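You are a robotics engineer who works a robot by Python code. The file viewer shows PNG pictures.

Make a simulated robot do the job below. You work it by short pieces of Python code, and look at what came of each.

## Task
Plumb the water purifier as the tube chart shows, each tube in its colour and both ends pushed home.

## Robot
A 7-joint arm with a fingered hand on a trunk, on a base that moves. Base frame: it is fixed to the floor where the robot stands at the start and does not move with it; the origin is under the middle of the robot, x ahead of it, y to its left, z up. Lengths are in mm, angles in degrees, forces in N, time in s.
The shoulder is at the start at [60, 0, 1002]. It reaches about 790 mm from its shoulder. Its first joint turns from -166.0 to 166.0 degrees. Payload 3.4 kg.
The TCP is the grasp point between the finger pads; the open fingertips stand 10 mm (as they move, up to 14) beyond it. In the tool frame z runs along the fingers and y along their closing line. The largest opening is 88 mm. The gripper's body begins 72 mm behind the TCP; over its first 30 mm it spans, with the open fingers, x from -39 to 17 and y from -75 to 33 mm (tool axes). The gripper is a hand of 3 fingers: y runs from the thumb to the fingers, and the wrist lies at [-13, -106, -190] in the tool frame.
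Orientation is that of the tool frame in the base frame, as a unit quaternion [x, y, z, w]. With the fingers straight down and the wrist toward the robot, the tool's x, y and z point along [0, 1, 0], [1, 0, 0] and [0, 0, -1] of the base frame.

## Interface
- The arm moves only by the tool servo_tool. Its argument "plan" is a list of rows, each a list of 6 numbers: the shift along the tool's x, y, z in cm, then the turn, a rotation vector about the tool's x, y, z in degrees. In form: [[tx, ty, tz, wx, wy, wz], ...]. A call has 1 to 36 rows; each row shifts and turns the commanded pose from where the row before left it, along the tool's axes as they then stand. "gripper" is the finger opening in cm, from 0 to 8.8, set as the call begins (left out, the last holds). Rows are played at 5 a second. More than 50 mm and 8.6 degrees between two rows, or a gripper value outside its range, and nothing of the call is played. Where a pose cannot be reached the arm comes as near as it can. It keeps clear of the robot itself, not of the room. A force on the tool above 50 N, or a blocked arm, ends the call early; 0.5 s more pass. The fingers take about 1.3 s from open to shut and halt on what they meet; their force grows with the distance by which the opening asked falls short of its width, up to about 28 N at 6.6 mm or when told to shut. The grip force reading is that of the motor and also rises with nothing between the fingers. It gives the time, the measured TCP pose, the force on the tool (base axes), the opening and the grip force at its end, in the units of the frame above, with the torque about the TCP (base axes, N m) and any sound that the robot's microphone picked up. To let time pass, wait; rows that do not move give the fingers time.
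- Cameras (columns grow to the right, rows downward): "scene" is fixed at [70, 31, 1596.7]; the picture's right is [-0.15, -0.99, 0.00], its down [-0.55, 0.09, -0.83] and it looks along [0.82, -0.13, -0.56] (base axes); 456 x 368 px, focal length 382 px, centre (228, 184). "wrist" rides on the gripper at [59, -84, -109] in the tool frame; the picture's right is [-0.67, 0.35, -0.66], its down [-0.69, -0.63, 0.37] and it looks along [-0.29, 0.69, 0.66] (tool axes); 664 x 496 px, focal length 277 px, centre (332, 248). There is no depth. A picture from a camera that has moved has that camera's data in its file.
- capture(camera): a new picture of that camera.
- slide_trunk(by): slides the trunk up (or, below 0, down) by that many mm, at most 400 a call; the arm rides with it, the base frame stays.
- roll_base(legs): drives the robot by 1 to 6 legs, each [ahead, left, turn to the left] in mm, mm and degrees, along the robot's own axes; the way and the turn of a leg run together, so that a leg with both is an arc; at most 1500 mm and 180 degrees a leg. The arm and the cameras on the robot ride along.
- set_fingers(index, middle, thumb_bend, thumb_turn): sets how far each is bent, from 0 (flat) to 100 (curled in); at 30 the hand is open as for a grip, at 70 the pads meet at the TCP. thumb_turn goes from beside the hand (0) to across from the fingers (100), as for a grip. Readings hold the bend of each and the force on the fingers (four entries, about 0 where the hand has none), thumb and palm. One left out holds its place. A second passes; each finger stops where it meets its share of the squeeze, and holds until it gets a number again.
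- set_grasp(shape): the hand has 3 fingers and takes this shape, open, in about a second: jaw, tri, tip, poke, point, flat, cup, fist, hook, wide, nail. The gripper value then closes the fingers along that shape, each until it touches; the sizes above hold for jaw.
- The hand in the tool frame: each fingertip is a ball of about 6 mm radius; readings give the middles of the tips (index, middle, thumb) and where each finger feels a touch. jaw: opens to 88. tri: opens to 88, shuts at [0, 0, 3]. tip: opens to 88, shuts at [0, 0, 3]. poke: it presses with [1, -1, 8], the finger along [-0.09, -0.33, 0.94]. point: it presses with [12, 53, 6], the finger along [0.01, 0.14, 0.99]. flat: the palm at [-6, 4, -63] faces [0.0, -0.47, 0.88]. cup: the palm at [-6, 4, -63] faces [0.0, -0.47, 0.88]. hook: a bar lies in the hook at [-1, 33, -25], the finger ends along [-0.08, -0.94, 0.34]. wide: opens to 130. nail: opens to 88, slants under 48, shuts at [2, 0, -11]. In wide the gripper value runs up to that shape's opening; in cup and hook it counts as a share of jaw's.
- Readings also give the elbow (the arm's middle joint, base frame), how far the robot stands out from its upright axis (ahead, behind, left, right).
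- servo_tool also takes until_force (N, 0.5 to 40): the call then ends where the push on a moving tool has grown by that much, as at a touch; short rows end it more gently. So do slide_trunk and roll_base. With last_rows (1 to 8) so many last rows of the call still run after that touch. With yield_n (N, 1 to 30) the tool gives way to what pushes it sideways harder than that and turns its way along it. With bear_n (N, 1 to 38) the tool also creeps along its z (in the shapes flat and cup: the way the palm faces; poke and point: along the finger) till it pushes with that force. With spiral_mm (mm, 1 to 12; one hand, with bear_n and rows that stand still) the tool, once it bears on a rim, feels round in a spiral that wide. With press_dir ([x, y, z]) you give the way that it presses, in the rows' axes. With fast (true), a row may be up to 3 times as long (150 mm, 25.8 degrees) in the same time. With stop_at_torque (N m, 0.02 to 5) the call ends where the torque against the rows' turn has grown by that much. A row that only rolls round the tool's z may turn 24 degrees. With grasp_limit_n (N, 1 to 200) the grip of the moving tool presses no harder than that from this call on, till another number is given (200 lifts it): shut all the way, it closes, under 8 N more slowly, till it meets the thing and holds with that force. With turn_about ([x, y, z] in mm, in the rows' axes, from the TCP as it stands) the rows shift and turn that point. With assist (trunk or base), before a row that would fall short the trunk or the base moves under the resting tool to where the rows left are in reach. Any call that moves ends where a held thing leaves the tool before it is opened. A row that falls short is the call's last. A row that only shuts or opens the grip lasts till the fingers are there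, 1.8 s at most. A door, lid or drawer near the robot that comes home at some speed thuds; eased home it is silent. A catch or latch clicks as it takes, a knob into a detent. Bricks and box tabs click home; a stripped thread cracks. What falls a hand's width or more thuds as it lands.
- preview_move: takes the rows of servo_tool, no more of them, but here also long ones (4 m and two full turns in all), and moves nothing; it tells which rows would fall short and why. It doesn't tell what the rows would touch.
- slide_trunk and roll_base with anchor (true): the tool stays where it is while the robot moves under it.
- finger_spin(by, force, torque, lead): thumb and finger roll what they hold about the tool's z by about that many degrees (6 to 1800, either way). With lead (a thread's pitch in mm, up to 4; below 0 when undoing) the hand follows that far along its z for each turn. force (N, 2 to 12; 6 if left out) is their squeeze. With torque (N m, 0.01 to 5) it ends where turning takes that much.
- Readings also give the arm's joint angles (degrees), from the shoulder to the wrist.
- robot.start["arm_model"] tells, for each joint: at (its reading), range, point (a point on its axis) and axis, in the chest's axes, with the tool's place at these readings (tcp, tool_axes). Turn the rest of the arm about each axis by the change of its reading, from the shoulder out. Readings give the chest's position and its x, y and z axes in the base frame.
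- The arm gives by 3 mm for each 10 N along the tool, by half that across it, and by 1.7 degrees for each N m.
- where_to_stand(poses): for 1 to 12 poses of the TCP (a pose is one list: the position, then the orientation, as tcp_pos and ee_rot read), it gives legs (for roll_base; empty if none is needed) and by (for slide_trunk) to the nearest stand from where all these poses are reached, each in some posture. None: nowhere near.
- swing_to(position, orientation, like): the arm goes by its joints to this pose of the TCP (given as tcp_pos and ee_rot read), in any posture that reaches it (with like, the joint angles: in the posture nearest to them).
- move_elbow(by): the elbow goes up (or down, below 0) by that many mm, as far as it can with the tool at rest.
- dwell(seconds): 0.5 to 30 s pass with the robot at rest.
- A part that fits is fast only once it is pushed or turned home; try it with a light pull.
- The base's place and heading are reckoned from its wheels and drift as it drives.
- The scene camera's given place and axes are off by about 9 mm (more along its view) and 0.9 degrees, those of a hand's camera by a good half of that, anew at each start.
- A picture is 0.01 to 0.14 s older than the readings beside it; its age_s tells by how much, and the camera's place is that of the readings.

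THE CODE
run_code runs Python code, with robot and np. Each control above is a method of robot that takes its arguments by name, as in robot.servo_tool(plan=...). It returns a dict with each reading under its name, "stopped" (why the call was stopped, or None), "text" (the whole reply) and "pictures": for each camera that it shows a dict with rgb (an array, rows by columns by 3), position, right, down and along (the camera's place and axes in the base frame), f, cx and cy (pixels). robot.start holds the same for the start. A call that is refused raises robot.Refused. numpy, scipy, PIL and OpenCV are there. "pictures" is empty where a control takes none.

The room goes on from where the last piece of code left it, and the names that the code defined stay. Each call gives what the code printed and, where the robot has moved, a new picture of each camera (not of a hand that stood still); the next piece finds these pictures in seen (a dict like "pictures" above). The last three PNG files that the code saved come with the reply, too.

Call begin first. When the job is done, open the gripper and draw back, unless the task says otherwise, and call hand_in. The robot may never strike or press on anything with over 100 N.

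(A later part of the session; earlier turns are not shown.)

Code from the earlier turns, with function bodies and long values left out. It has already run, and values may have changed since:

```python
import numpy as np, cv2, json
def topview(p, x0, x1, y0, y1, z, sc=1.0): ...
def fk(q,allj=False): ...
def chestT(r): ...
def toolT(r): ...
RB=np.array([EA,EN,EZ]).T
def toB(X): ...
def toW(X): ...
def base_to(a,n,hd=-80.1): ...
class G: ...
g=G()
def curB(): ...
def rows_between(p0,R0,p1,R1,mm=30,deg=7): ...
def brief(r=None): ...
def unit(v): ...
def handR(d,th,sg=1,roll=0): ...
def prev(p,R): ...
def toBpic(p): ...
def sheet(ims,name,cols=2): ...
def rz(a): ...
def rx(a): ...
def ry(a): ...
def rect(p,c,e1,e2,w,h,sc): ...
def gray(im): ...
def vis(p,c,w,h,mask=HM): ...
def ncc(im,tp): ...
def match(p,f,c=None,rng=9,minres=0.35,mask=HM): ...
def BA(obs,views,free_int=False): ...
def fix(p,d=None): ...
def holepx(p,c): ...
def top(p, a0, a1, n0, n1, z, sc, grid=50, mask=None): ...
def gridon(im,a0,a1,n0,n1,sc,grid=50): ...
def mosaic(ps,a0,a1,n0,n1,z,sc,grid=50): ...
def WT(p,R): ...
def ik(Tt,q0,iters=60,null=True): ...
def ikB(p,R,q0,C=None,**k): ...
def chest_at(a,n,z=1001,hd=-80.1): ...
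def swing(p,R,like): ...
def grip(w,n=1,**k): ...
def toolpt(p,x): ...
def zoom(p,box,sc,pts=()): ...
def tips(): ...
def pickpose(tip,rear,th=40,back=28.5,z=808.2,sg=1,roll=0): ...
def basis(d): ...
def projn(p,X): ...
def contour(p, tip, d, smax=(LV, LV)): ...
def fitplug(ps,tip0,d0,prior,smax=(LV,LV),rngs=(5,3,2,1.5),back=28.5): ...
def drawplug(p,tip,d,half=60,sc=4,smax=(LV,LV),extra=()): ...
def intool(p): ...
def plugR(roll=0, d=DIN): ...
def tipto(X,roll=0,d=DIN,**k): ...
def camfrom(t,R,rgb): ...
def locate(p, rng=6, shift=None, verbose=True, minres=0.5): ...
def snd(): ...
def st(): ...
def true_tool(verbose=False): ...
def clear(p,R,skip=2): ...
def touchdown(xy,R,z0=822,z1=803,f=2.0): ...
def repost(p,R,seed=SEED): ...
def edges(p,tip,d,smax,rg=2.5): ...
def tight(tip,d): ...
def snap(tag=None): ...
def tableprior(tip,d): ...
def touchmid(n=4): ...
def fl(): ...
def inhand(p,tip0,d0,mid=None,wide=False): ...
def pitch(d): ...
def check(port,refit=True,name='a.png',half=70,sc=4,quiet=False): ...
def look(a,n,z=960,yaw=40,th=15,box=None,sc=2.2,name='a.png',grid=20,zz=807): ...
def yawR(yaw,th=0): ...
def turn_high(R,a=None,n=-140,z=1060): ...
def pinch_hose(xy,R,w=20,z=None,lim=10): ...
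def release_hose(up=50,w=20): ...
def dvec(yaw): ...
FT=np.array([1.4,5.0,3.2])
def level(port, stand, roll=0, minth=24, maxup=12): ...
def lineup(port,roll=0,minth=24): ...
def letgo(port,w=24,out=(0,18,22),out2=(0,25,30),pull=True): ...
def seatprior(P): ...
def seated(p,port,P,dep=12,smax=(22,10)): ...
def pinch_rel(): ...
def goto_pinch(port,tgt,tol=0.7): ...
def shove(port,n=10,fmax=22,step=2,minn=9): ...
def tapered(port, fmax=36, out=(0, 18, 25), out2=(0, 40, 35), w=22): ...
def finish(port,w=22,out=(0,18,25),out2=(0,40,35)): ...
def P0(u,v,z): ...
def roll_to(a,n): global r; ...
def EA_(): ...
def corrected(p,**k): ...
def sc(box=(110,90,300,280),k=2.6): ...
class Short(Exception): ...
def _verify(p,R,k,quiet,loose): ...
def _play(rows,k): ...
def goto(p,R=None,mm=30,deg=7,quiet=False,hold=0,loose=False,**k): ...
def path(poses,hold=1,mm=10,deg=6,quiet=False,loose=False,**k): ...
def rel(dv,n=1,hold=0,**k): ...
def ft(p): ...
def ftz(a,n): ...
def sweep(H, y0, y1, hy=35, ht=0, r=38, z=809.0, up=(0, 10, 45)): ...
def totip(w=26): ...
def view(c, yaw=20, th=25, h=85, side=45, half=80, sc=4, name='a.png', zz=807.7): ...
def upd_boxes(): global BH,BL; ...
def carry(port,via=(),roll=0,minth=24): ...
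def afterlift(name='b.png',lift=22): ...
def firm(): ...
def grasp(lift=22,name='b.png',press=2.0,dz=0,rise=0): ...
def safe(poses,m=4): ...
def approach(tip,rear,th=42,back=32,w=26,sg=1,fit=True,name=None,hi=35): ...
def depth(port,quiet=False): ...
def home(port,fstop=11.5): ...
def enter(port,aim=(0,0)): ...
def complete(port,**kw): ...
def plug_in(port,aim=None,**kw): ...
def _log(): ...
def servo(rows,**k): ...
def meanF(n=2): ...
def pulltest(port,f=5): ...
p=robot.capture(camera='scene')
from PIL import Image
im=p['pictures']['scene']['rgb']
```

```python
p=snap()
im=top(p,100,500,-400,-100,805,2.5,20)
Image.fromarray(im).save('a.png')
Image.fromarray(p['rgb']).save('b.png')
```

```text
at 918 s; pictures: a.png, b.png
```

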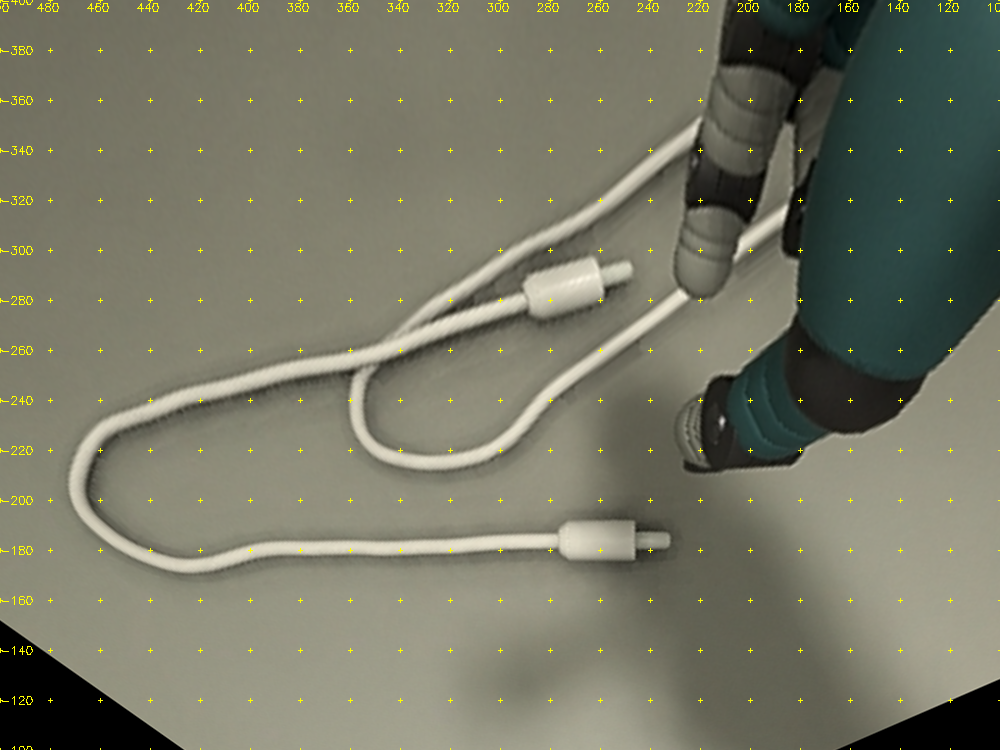

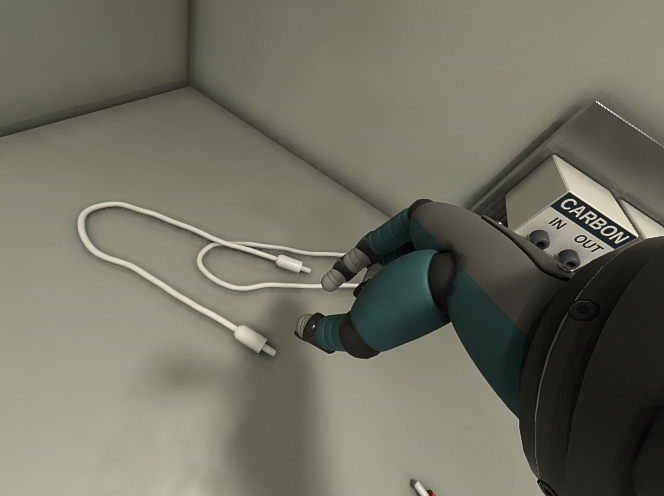

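```python
R=yawR(91,20)
for pt in [(325,-182,808),(310,-183,808)]:
    q,e,_=ikB(np.array(pt,float),R,g.r['joint angles']);print(pt,e,q.round(0))
pinch_hose((315,-182.5),R,w=20)
rel([0,0,12],2,1)
p=snap();Image.fromarray(top(p,100,500,-400,-100,805,2.5,20)).save('a.png')
```

```text
(325, -182, 808) 0.0015720254436850955 [-69.  73. -19.  36. -14.  40.  82.]
(310, -183, 808) 0.0018341083829896752 [-70.  68. -19.  47. -15.  35.  83.]
t 922.2 B [ 313.7 -183.2  811.5] F [-0.1 -0.3 -0.2] w 21.7 ff 0.0 q [-73.  70. -29.  43.  -1.  38.  77.] STOP:stopped in row 6: the force on the tool changed by as much as was asked; the commanded pose now lies on the row's line, as far along as the tool got
0.0 [0.0, 0.0, 0.1, 0.0, 1.9, 0.1]
at 925 s; pictures: scene, wrist, a.png
```

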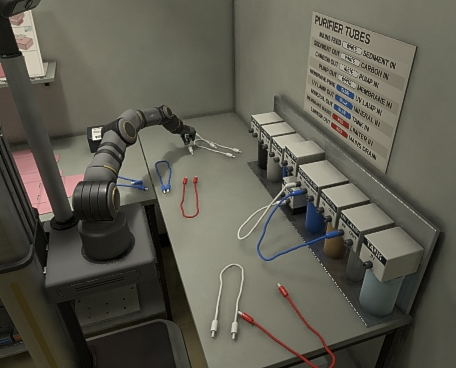

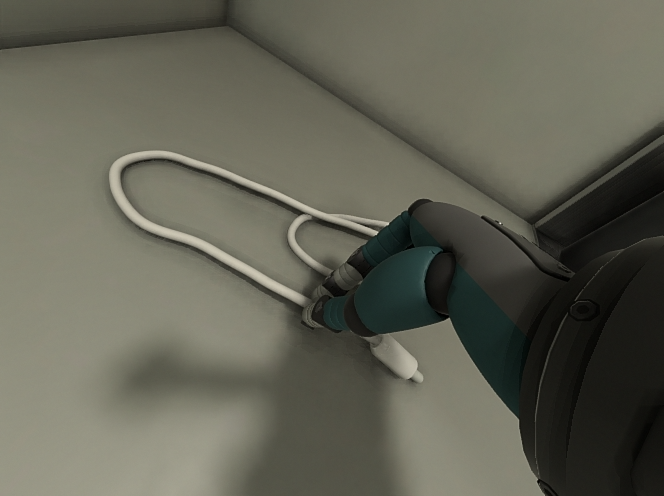

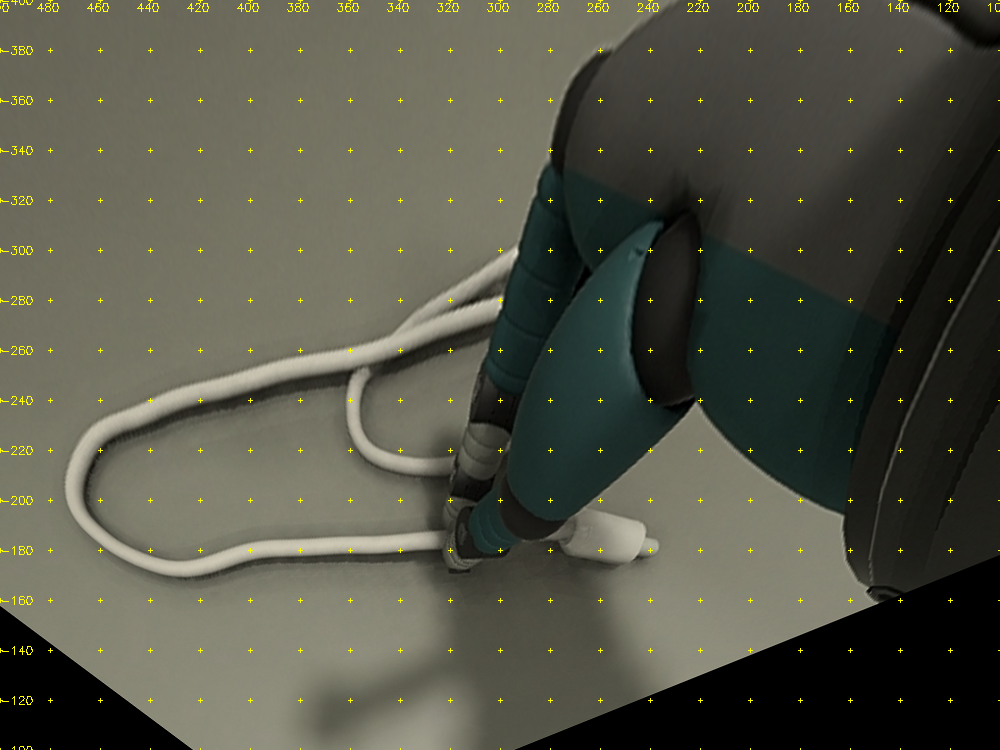

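```python
goto([290,-180,840],quiet=True,mm=12)
goto([140,-172,835],mm=14,hold=2)
p=snap();Image.fromarray(top(p,0,400,-400,-100,805,2.5,20)).save('a.png')
```

```text
t 929.0 B [ 140.4 -169.1  831.8] F [-0.1  0.3 -0.2] w 0.0 ff 4.4 q [-81.  36. -36. 105.  -6.   8.  70.]
at 930 s; pictures: scene, wrist, a.png
```

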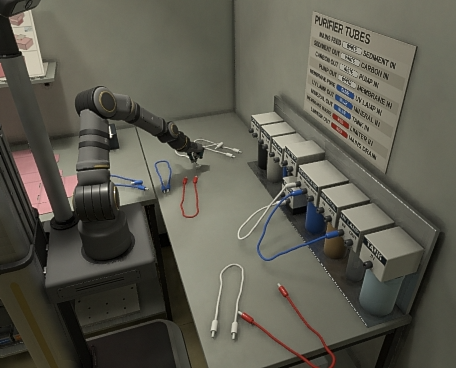

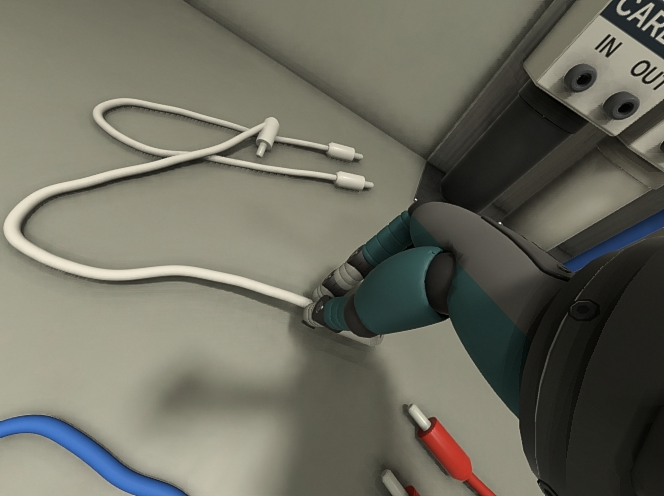

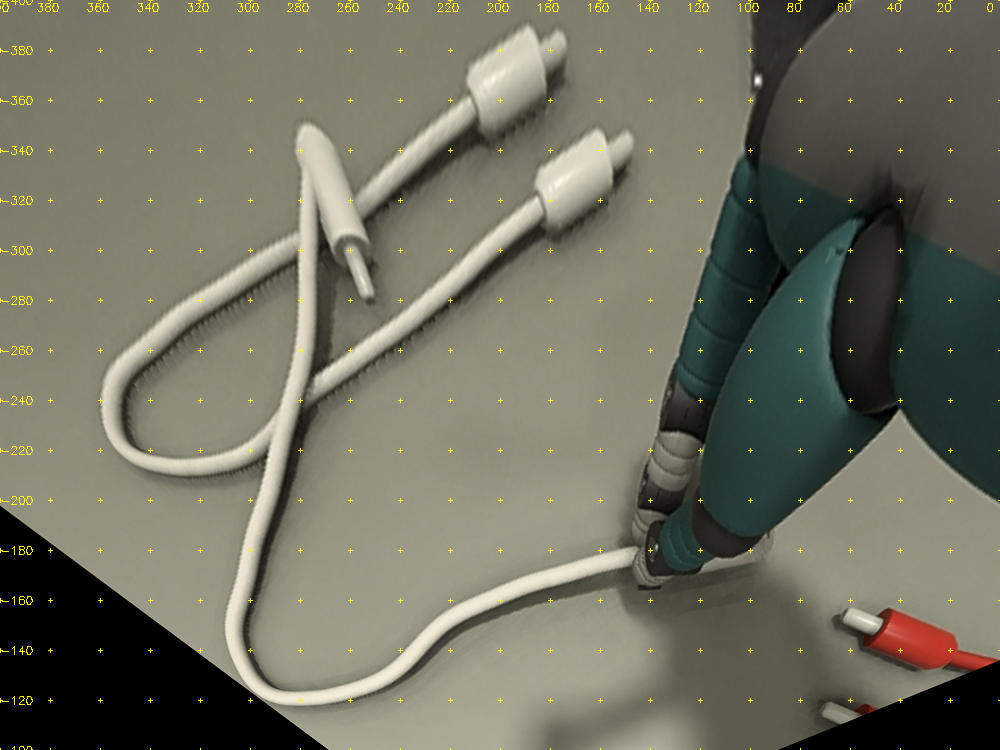

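```python
path(safe([((90,-215,832),yawR(91,20)),((0,-245,832),yawR(95,20))]),mm=14,hold=2)
p=snap();Image.fromarray(top(p,-60,380,-400,-80,805,2.3,20)).save('a.png')
```

```text
t 933.4 B [  -0.1 -246.   832.8] F [-1.5  0.4  0. ] w 0.0 ff 4.7 q [-21.  26.   6. 114. -18.  -0.  46.]
at 933 s; pictures: scene, wrist, a.png
```

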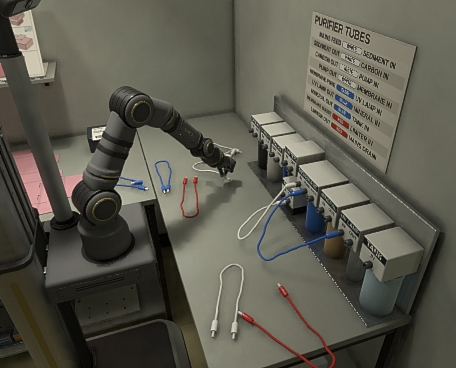

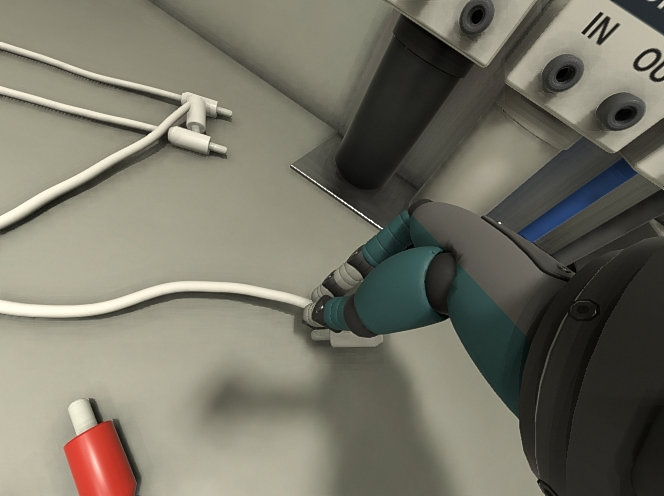

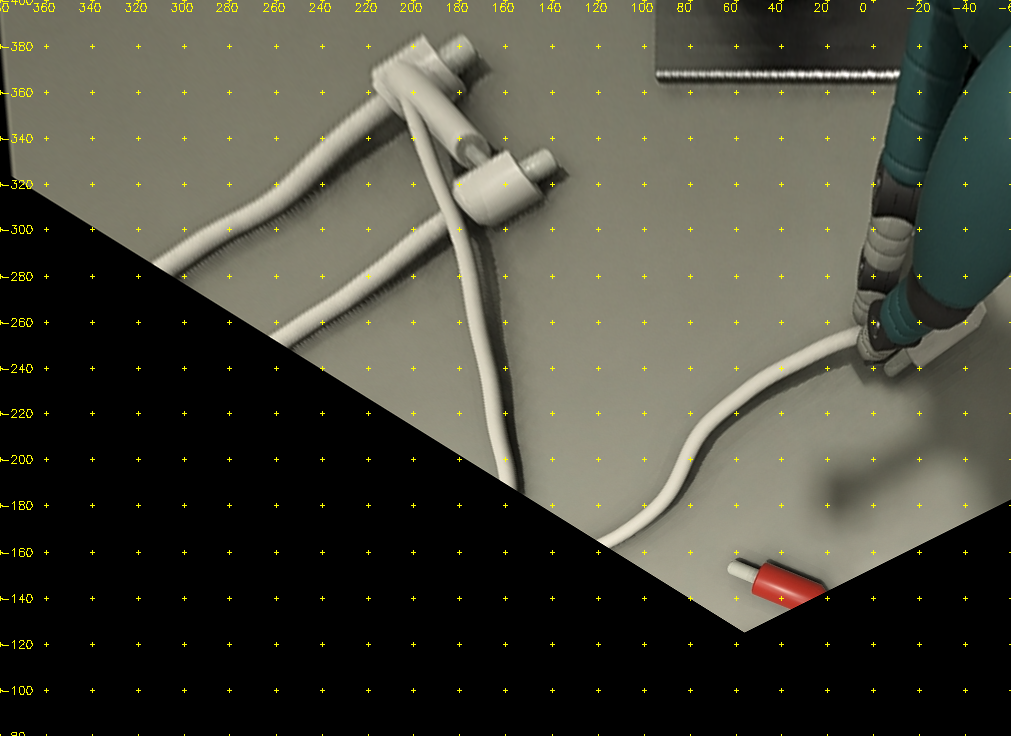

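```python
path(safe([((-40,-235,836),yawR(90,20)),((-100,-225,836),yawR(85,20))]),mm=12,hold=2)
p=snap();Image.fromarray(top(p,-160,280,-400,-80,805,2.3,20)).save('a.png')
Image.fromarray(sc((150,110,300,230),6)).save('b.png')
```

```text
t 935.9 B [-100.4 -225.9  837.3] F [ 1.3  0.2 -0.3] w 0.0 ff 5.0 q [-14.  15.   2. 129. -18.  -6.  47.]
at 936 s; pictures: scene, wrist, a.png, b.png
```

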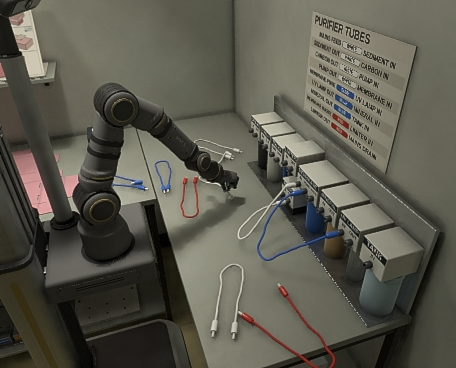

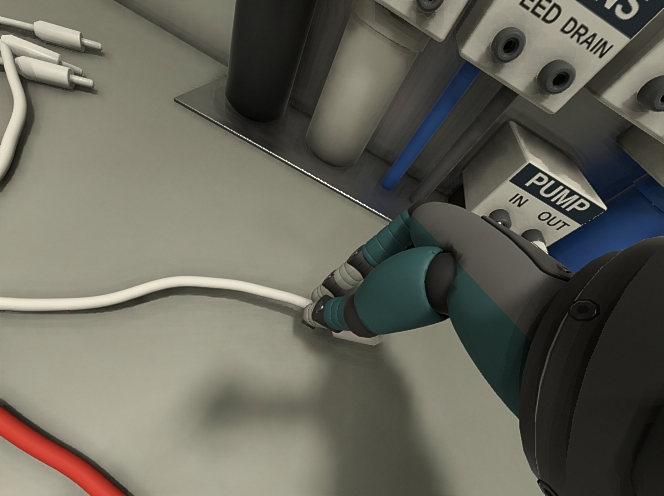

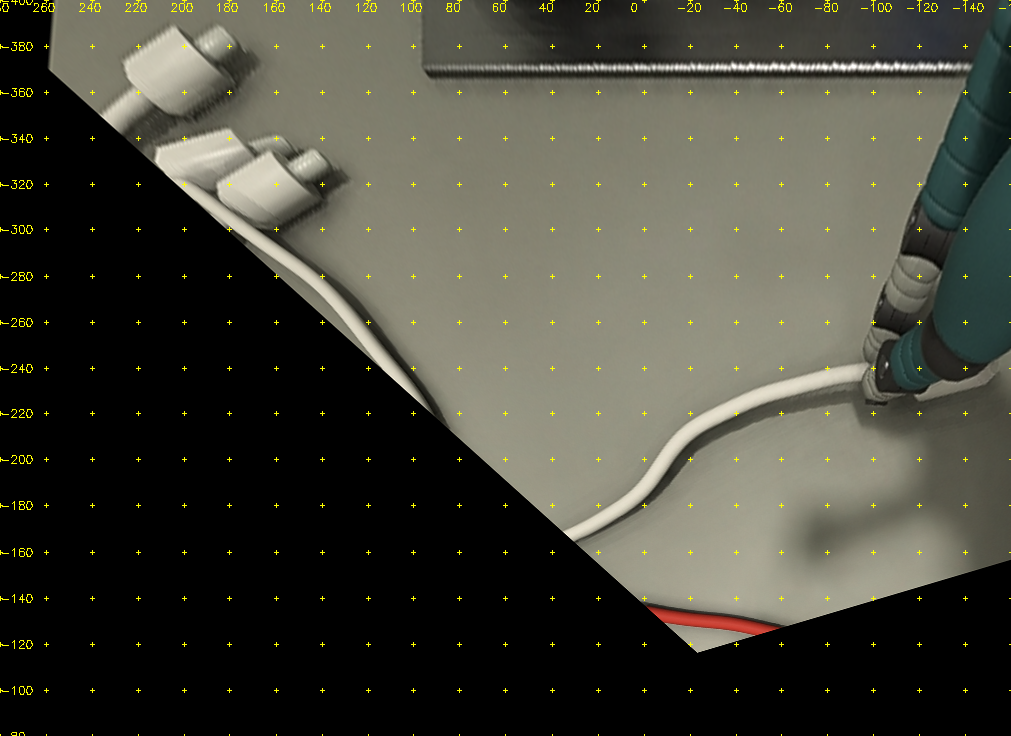

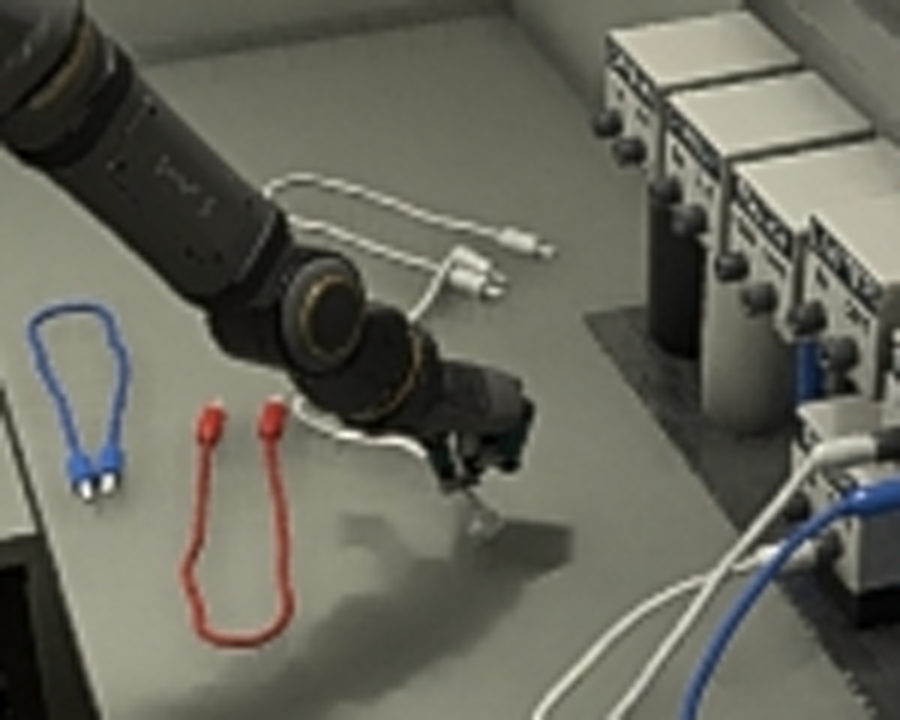

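```python
path(safe([((-110,-215,900),yawR(85,20)),((-150,-200,930),yawR(85,20))]),mm=10,hold=2)
p=snap();Image.fromarray(top(p,-160,280,-400,-80,805,2.3,20)).save('a.png')
Image.fromarray(sc((150,110,300,230),6)).save('b.png')
```

```text
t 939.1 B [-150.7 -199.6  928.8] F [ 0.7  0.5 -0.2] w 0.0 ff 4.3 q [111.  12. 122. 133. -10.  13.  28.]
at 940 s; pictures: scene, wrist, a.png, b.png
```

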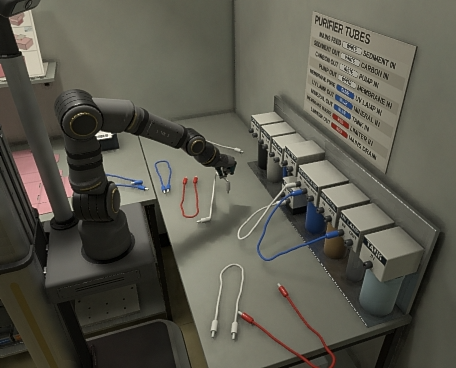

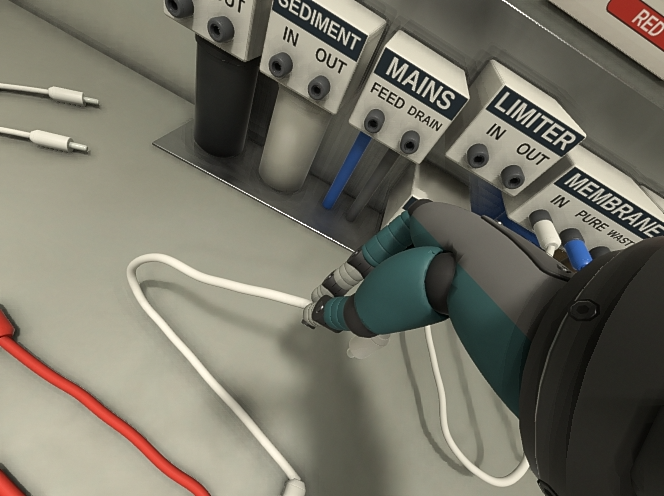

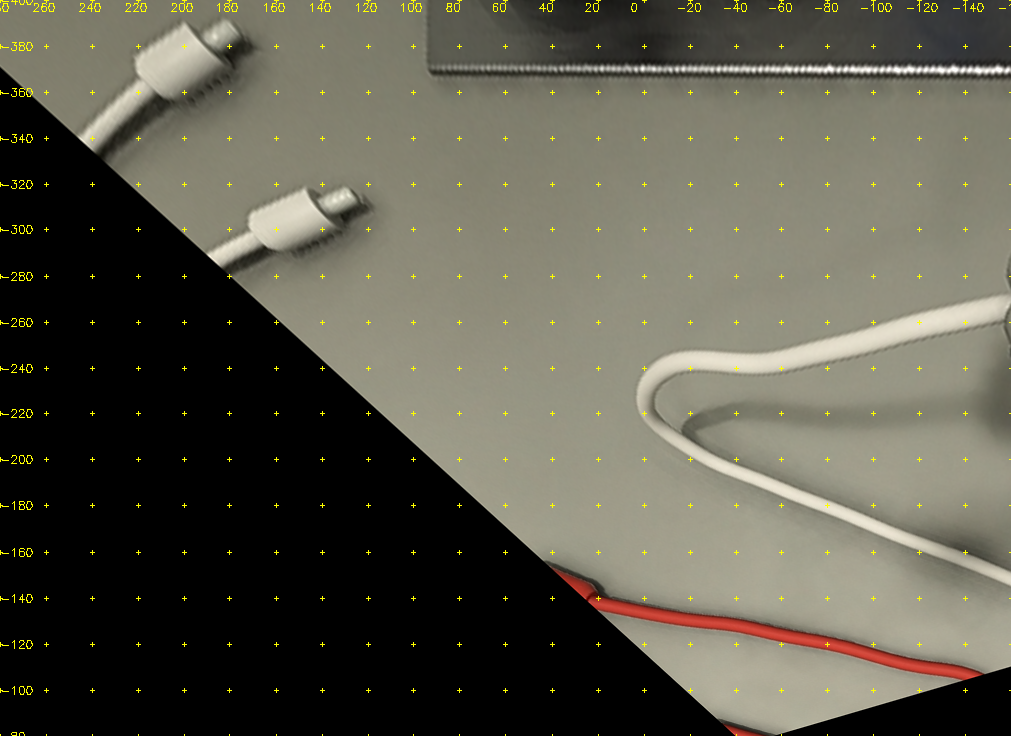

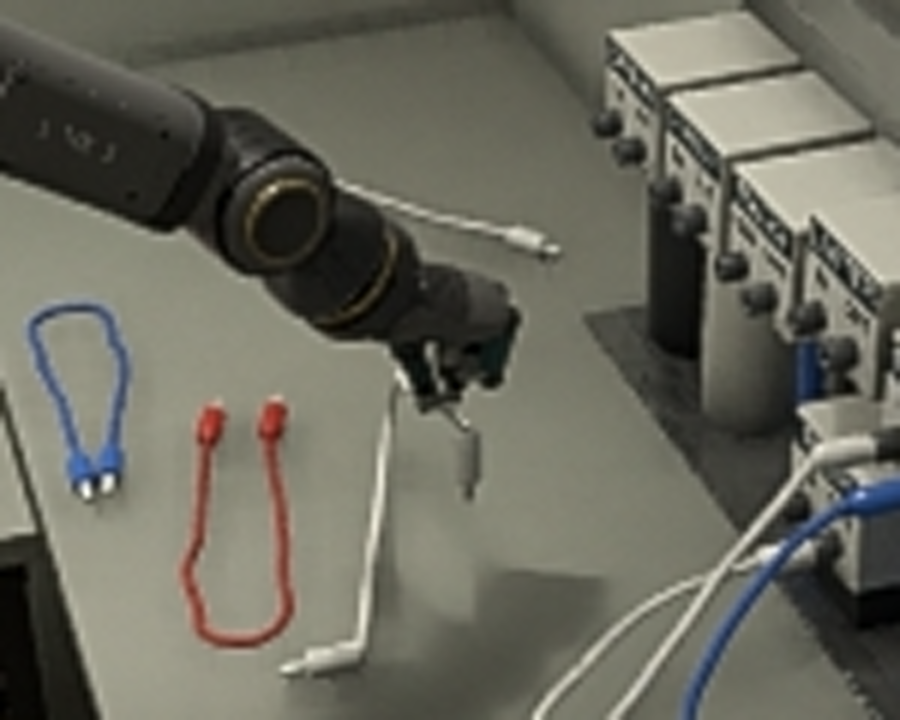

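```python
q=g.r['joint angles']
ps=[((-130,-200,980),yawR(110,15)),((-80,-220,980),yawR(145,10)),((-40,-250,960),yawR(175,5))]
for p_,R_ in ps:
    q,e,_=ikB(np.array(p_,float),R_,q);print(e,q.round(0),clear(p_,R_))
path(safe(ps),mm=12,deg=5,hold=3)
p=snap();Image.fromarray(top(p,-260,180,-380,0,805,2.3,20)).save('a.png')
Image.fromarray(sc((150,110,300,230),6)).save('b.png')
```

```text
1.515961317772888e-06 [ 90.  23. 107. 120.  -9.  31.   2.] (122.2, 6, 11)
0.01007018115221688 [ 38.  18.  55. 100.  21.  48. -50.] (112.6, 6, 10)
0.0037229331868178887 [  9.  34.  33.  77.  20.  64. -73.] (91.1, 8, 0)
t 945.3 B [ -39.3 -250.7  958.7] F [ 0.4  0.1 -0.4] w 0.0 ff 4.5 q [ 31.  57.  79.  77. -25.  65. -48.]
at 948 s; pictures: scene, wrist, a.png, b.png
```

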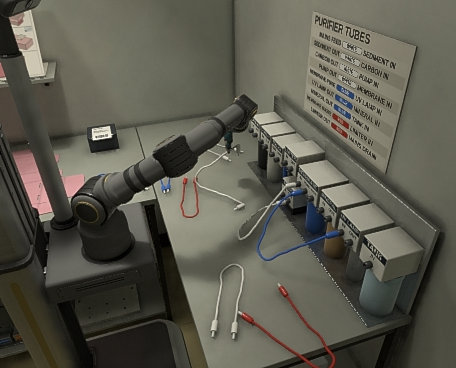

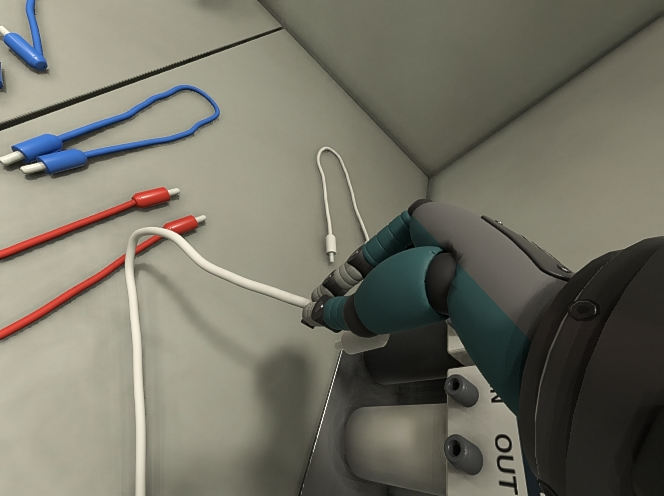

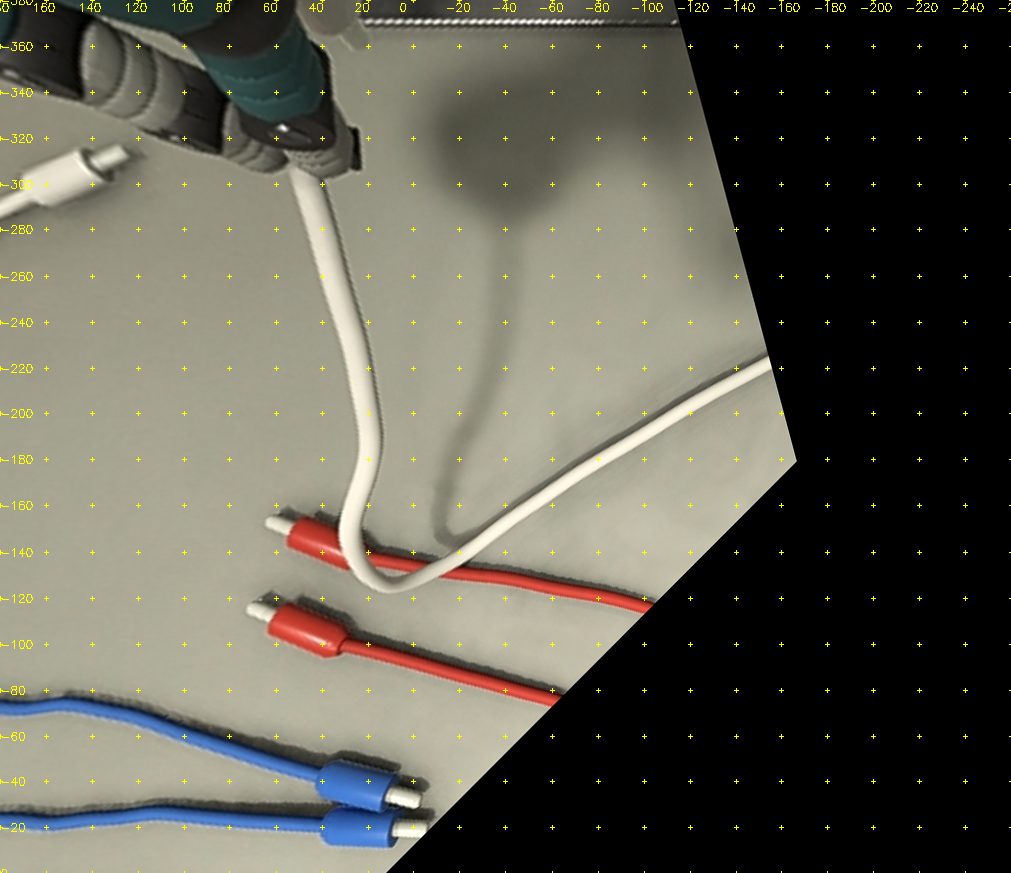

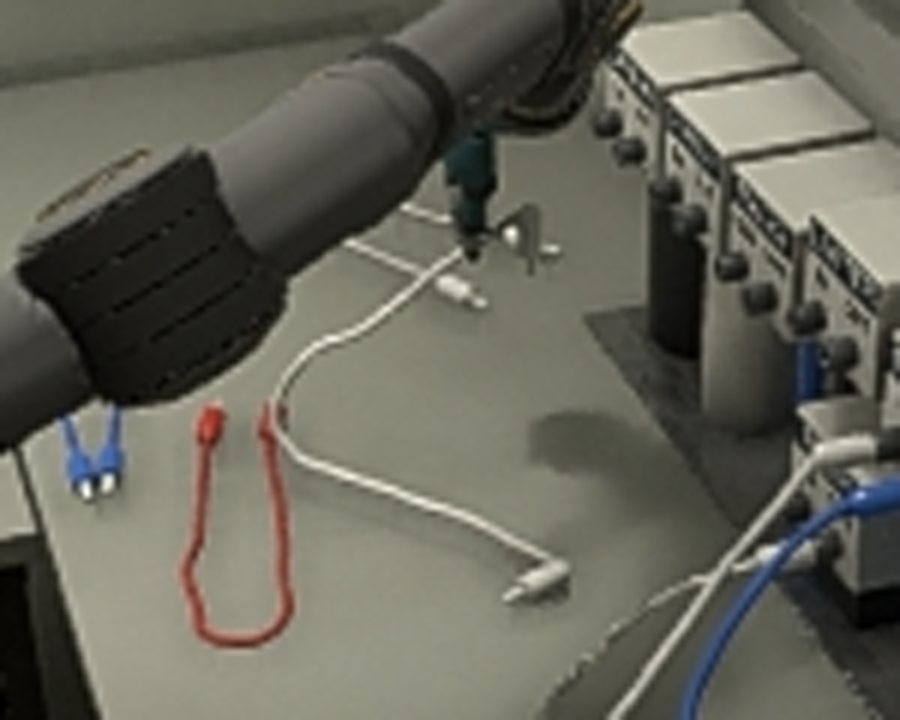

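```python
ps=[((-50,-275,900),yawR(175,5)),((-55,-280,850),yawR(175,5)),((-62,-250,828),yawR(175,12)),((-70,-220,816),yawR(175,18)),((-74,-205,814),yawR(175,18))]
q=g.r['joint angles']
for p_,R_ in ps:
    q,e,_=ikB(np.array(p_,float),R_,q);print(e,q.round(0),clear(p_,R_))
path(safe(ps,2),mm=8,deg=4,hold=3)
p=snap();Image.fromarray(top(p,-260,180,-380,0,805,2.3,20)).save('a.png')
Image.fromarray(sc((150,110,300,230),6)).save('b.png')
```

```text
0.012875594232286739 [ 11.  44.  36.  74.  14.  59. -76.] (49.4, 8, 10)
0.001509419697144404 [  4.  46.  23.  75.  25.  56. -85.] (32.3, 10, 11)
0.00016491803862567493 [  2.  47.  18.  79.  30.  59. -87.] (38.2, 12, 12)
8.796216119971308e-06 [  3.  46.  17.  84.  32.  62. -87.] (40.3, 5, 'table')
6.232995375559177e-08 [  4.  43.  18.  89.  33.  60. -89.] (38.3, 5, 'table')
t 954.6 B [ -73.5 -204.5  814.5] F [ 0.2 -0.1  1.4] w 0.0 ff 4.1 q [ 36.  70.  70.  89. -26.  58. -52.]
at 955 s; pictures: scene, wrist, a.png, b.png
```

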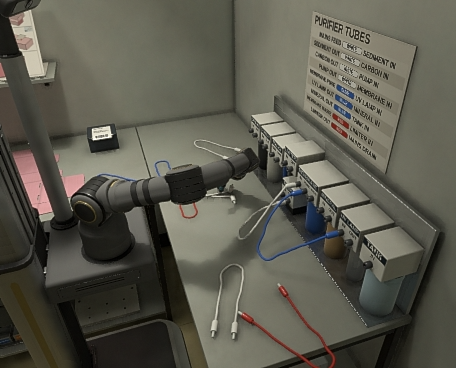

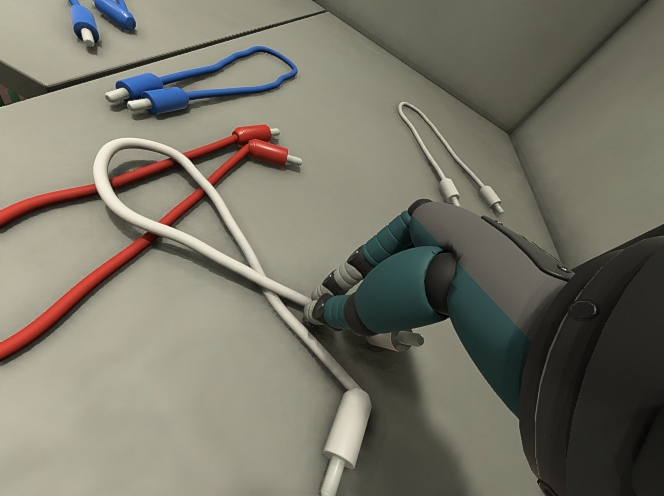

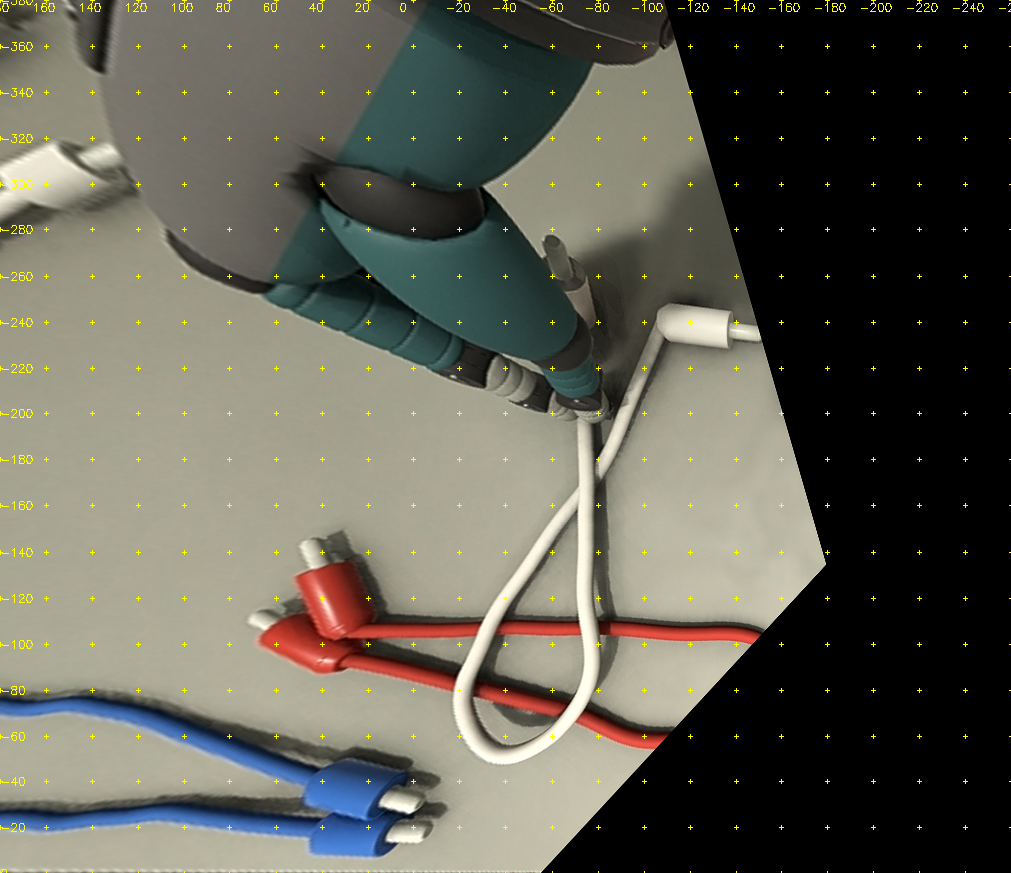

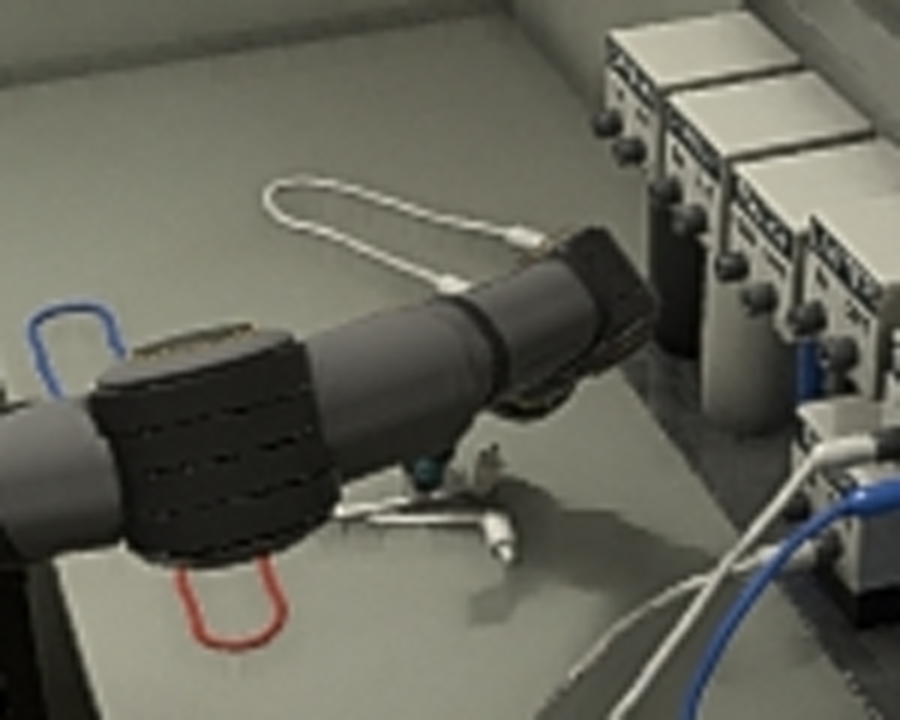

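```python
rel([0,0,3],1,1)
release_hose(60,20)
path(safe([((-60,-200,960),yawR(150,10)),((-40,-200,980),yawR(90,15)),((-80,-220,960),yawR(30,25))]),mm=25,deg=7)
view((-100,-250),yaw=15,th=25,h=95,side=40,half=90)
brief()
```

```text
t 962.8 B [ -80.1 -220.2  959. ] F [ 0.4 -0.5 -0.9] w 18.6 ff 0.0 q [ 87. -12. 122. 114. -41.  49. 130.] 
t 964.1 B [-142.1 -247.3  901. ] F [-0.7 -0.4  0.6] w 18.6 ff 0.0 q [100. -26. 124. 113. -31.  42. 134.]
at 964 s; pictures: scene, wrist, a.png
```

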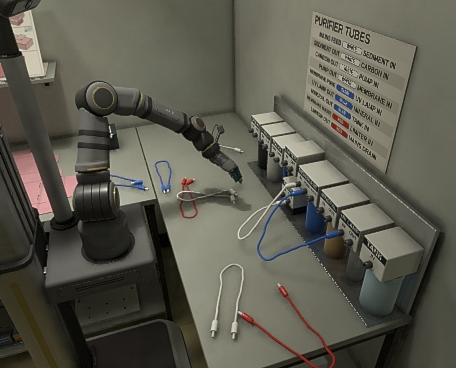

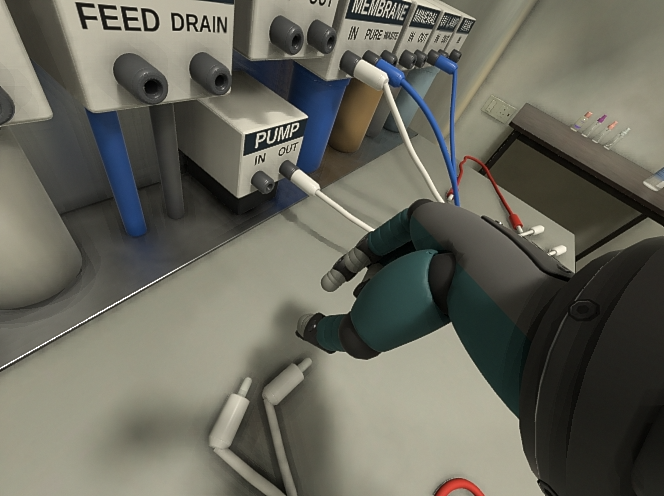

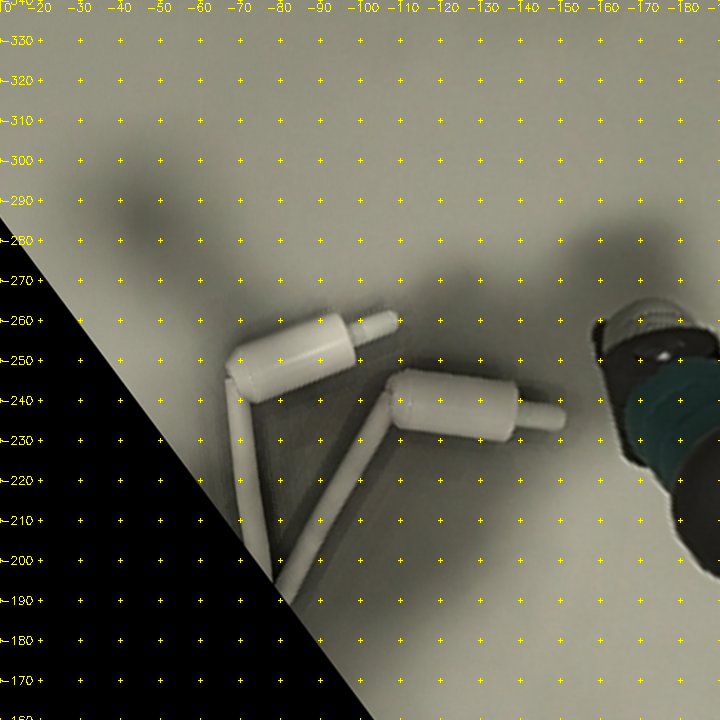

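```python
def poke_path(pts,hy=35,ht=0,up=(0,0,45),mm=8,back=5):
    if g.r['shape']!='poke': g.r=robot.set_grasp(shape='poke')
    R=yawR(hy,ht);f=lambda p,zz: np.array([p[0],p[1],zz])-R@FT
    print('clear',min(clear(f(p,809),R) for p in pts))
    goto(f(pts[0],860),R,quiet=True);goto(f(pts[0],821),R,quiet=True,hold=1,mm=15)
    rel([0,0,-17],11,0,until_force=1.5);zt=tips()[0][2];print('tip z',zt)
    if zt>809.5: rel([0,0,30],2);print('landed on something');return False
    rel([0,0,2],1,1);zc=curB()[0][2];ps=[]
    for p in pts[1:]: q=f(p,809);q[2]=zc;ps.append((q,R))
    path(ps,mm=mm,hold=1,quiet=True)
    d=unit([pts[-2][0]-pts[-1][0],pts[-2][1]-pts[-1][1],0])
    rel(d*back,1);rel(up,3);return True
repost(np.array([-110,-230,960.]),yawR(30,15),[0,0,0,100,-30,60,70]) if False else None
print(poke_path([(-85,-227),(-20,-232)],hy=35))
view((-60,-250),yaw=15,th=25,h=95,side=40,half=90);brief()
```

```text
clear (38.7, 5, 'table')
t 971.5 B [ -82.7 -222.8  807.9] F [ 0.4 -1.3  1.8] w 0.1 ff 0.0 q [104. -47. 130. 100.  -4.  46.  94.] STOP:stopped in row 11: the force on the tool changed by as much as was asked; the commanded pose now lies on the row's line, as far along as the tool got
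tip z 806.2919058348613
True
t 978.2 B [-103.1 -243.9  900.6] F [-0.2  0.  -0.4] w 0.1 ff 0.2 q [ 86. -47. 105. 108.   4.  44. 112.]
at 978 s; pictures: scene, wrist, a.png
```

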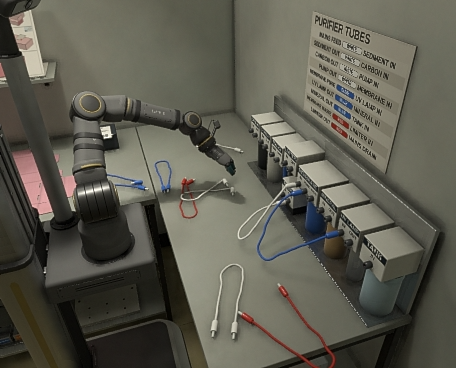

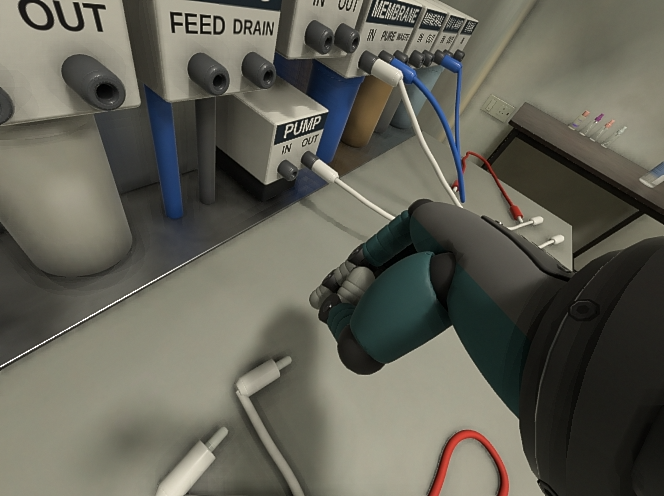

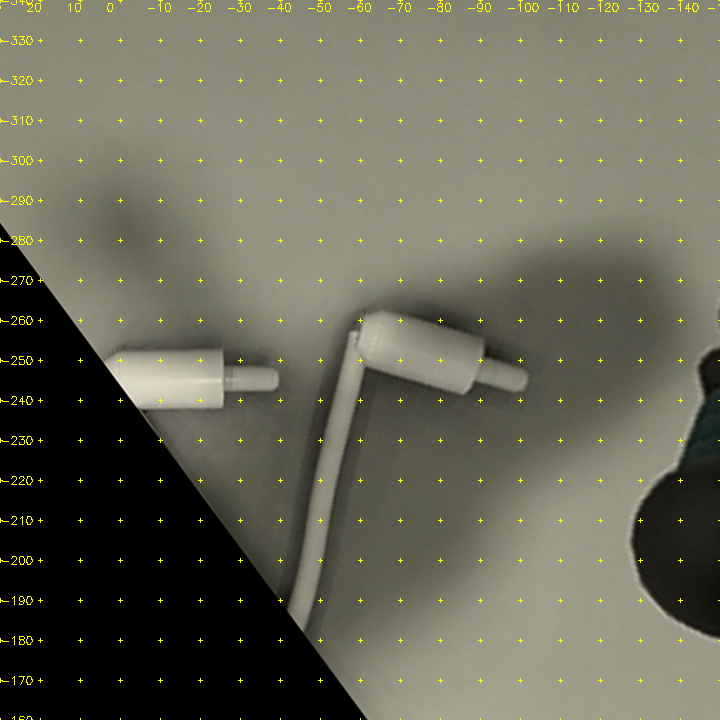

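```python
print(sweep((4,-246),-110,8,hy=35))
totip()
view((0,-260),yaw=15,th=25,h=85,side=45,half=90);brief()
```

```text
clear (38.7, 5, 'table')
tip z 808.5071432713631
True
t 994.7 B [ -47.4 -257.   893.5] F [ 0.1 -0.5 -0.8] w 27.3 ff 0.1 q [ 90. -54. 110.  95.   9.  52. 114.]
at 995 s; pictures: scene, wrist, a.png
```

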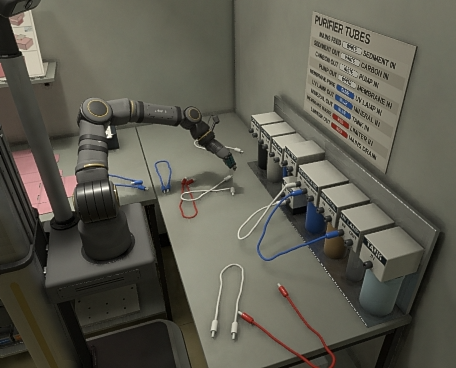

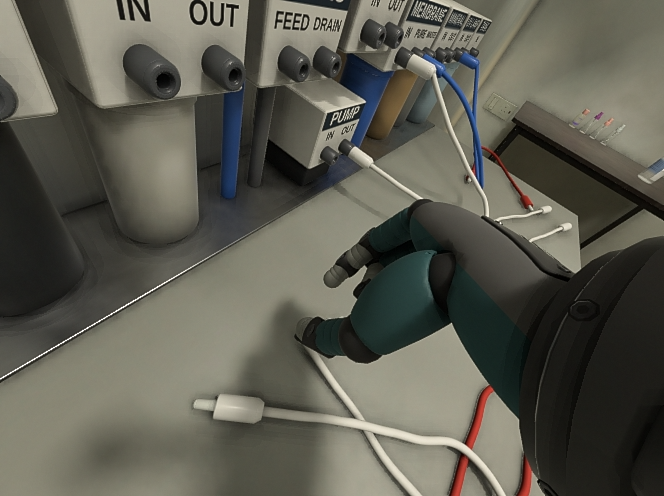

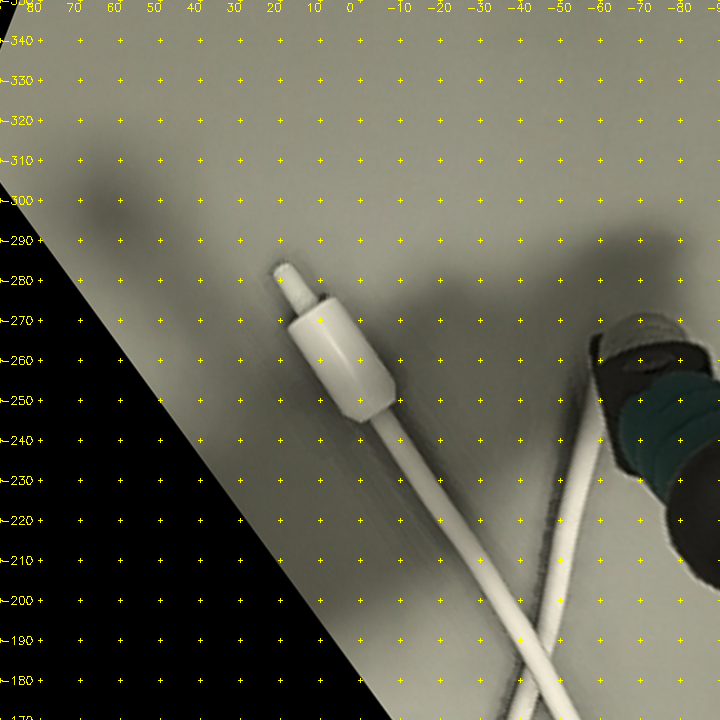

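```python
im=approach((20,-283.5),(-3.5,-247),th=42,back=32,name='c.png')
i2=grasp()
if i2 is not None: carry('Co',via=[(24,-300,920)],roll=0,minth=24)
```

```text
clear (23.7, 6, 'table') (58.7, 6, 'table')
t 996.9 B [  -0.7 -255.5  821.7] F [ 1.2 -0.1 -0.3] w 27.3 ff 0.0 q [ 81. -64. 114. 111.  14.  13. 121.] 
fit [  21.3 -283.9  807.7] [ 32.9 -46.9  -0.1] 1.7
closed 8.6 5.7 [[0.8, 6.4, 3.9], None, [0.5, -9.2, 2.1]]
limit lifted 12.4 8.8
inhand [25.1 -2.6 23.3] 40.4 c 7.9 w 8.0 ff 12.3 touch [ 1.1  6.2  3.3  0.6 -8.9  1.9]
t 1012.8 B [  24.  -309.9  958.3] F [-1.2 -0.2 -0.1] w 8.0 ff 12.6 q [105. -72. 102.  53.  17.  80. 134.] 
off [ 1.1 23.6  3.7] dir [-1.5 12. ] | hand [29.5 -1.3 17.9] 28.3 c 6.4 | F [-0.  -0.1 -0.1] ff 13.1 w 8.0 
level: up 0.0 clear at home (21.8, 3, 7) ik 18.1 [136. -78.  94.   3.  38. 104. 129.]
off [ 1.1 13.6  2.7] dir [1.3 3.3] | hand [30.1 -1.9 16.1] 25.2 c 8.5 | F [ 0.9  0.6 -0.2] ff 12.5 w 7.9
at 1018 s; pictures: scene, wrist, c.png, b.png, a.png
```

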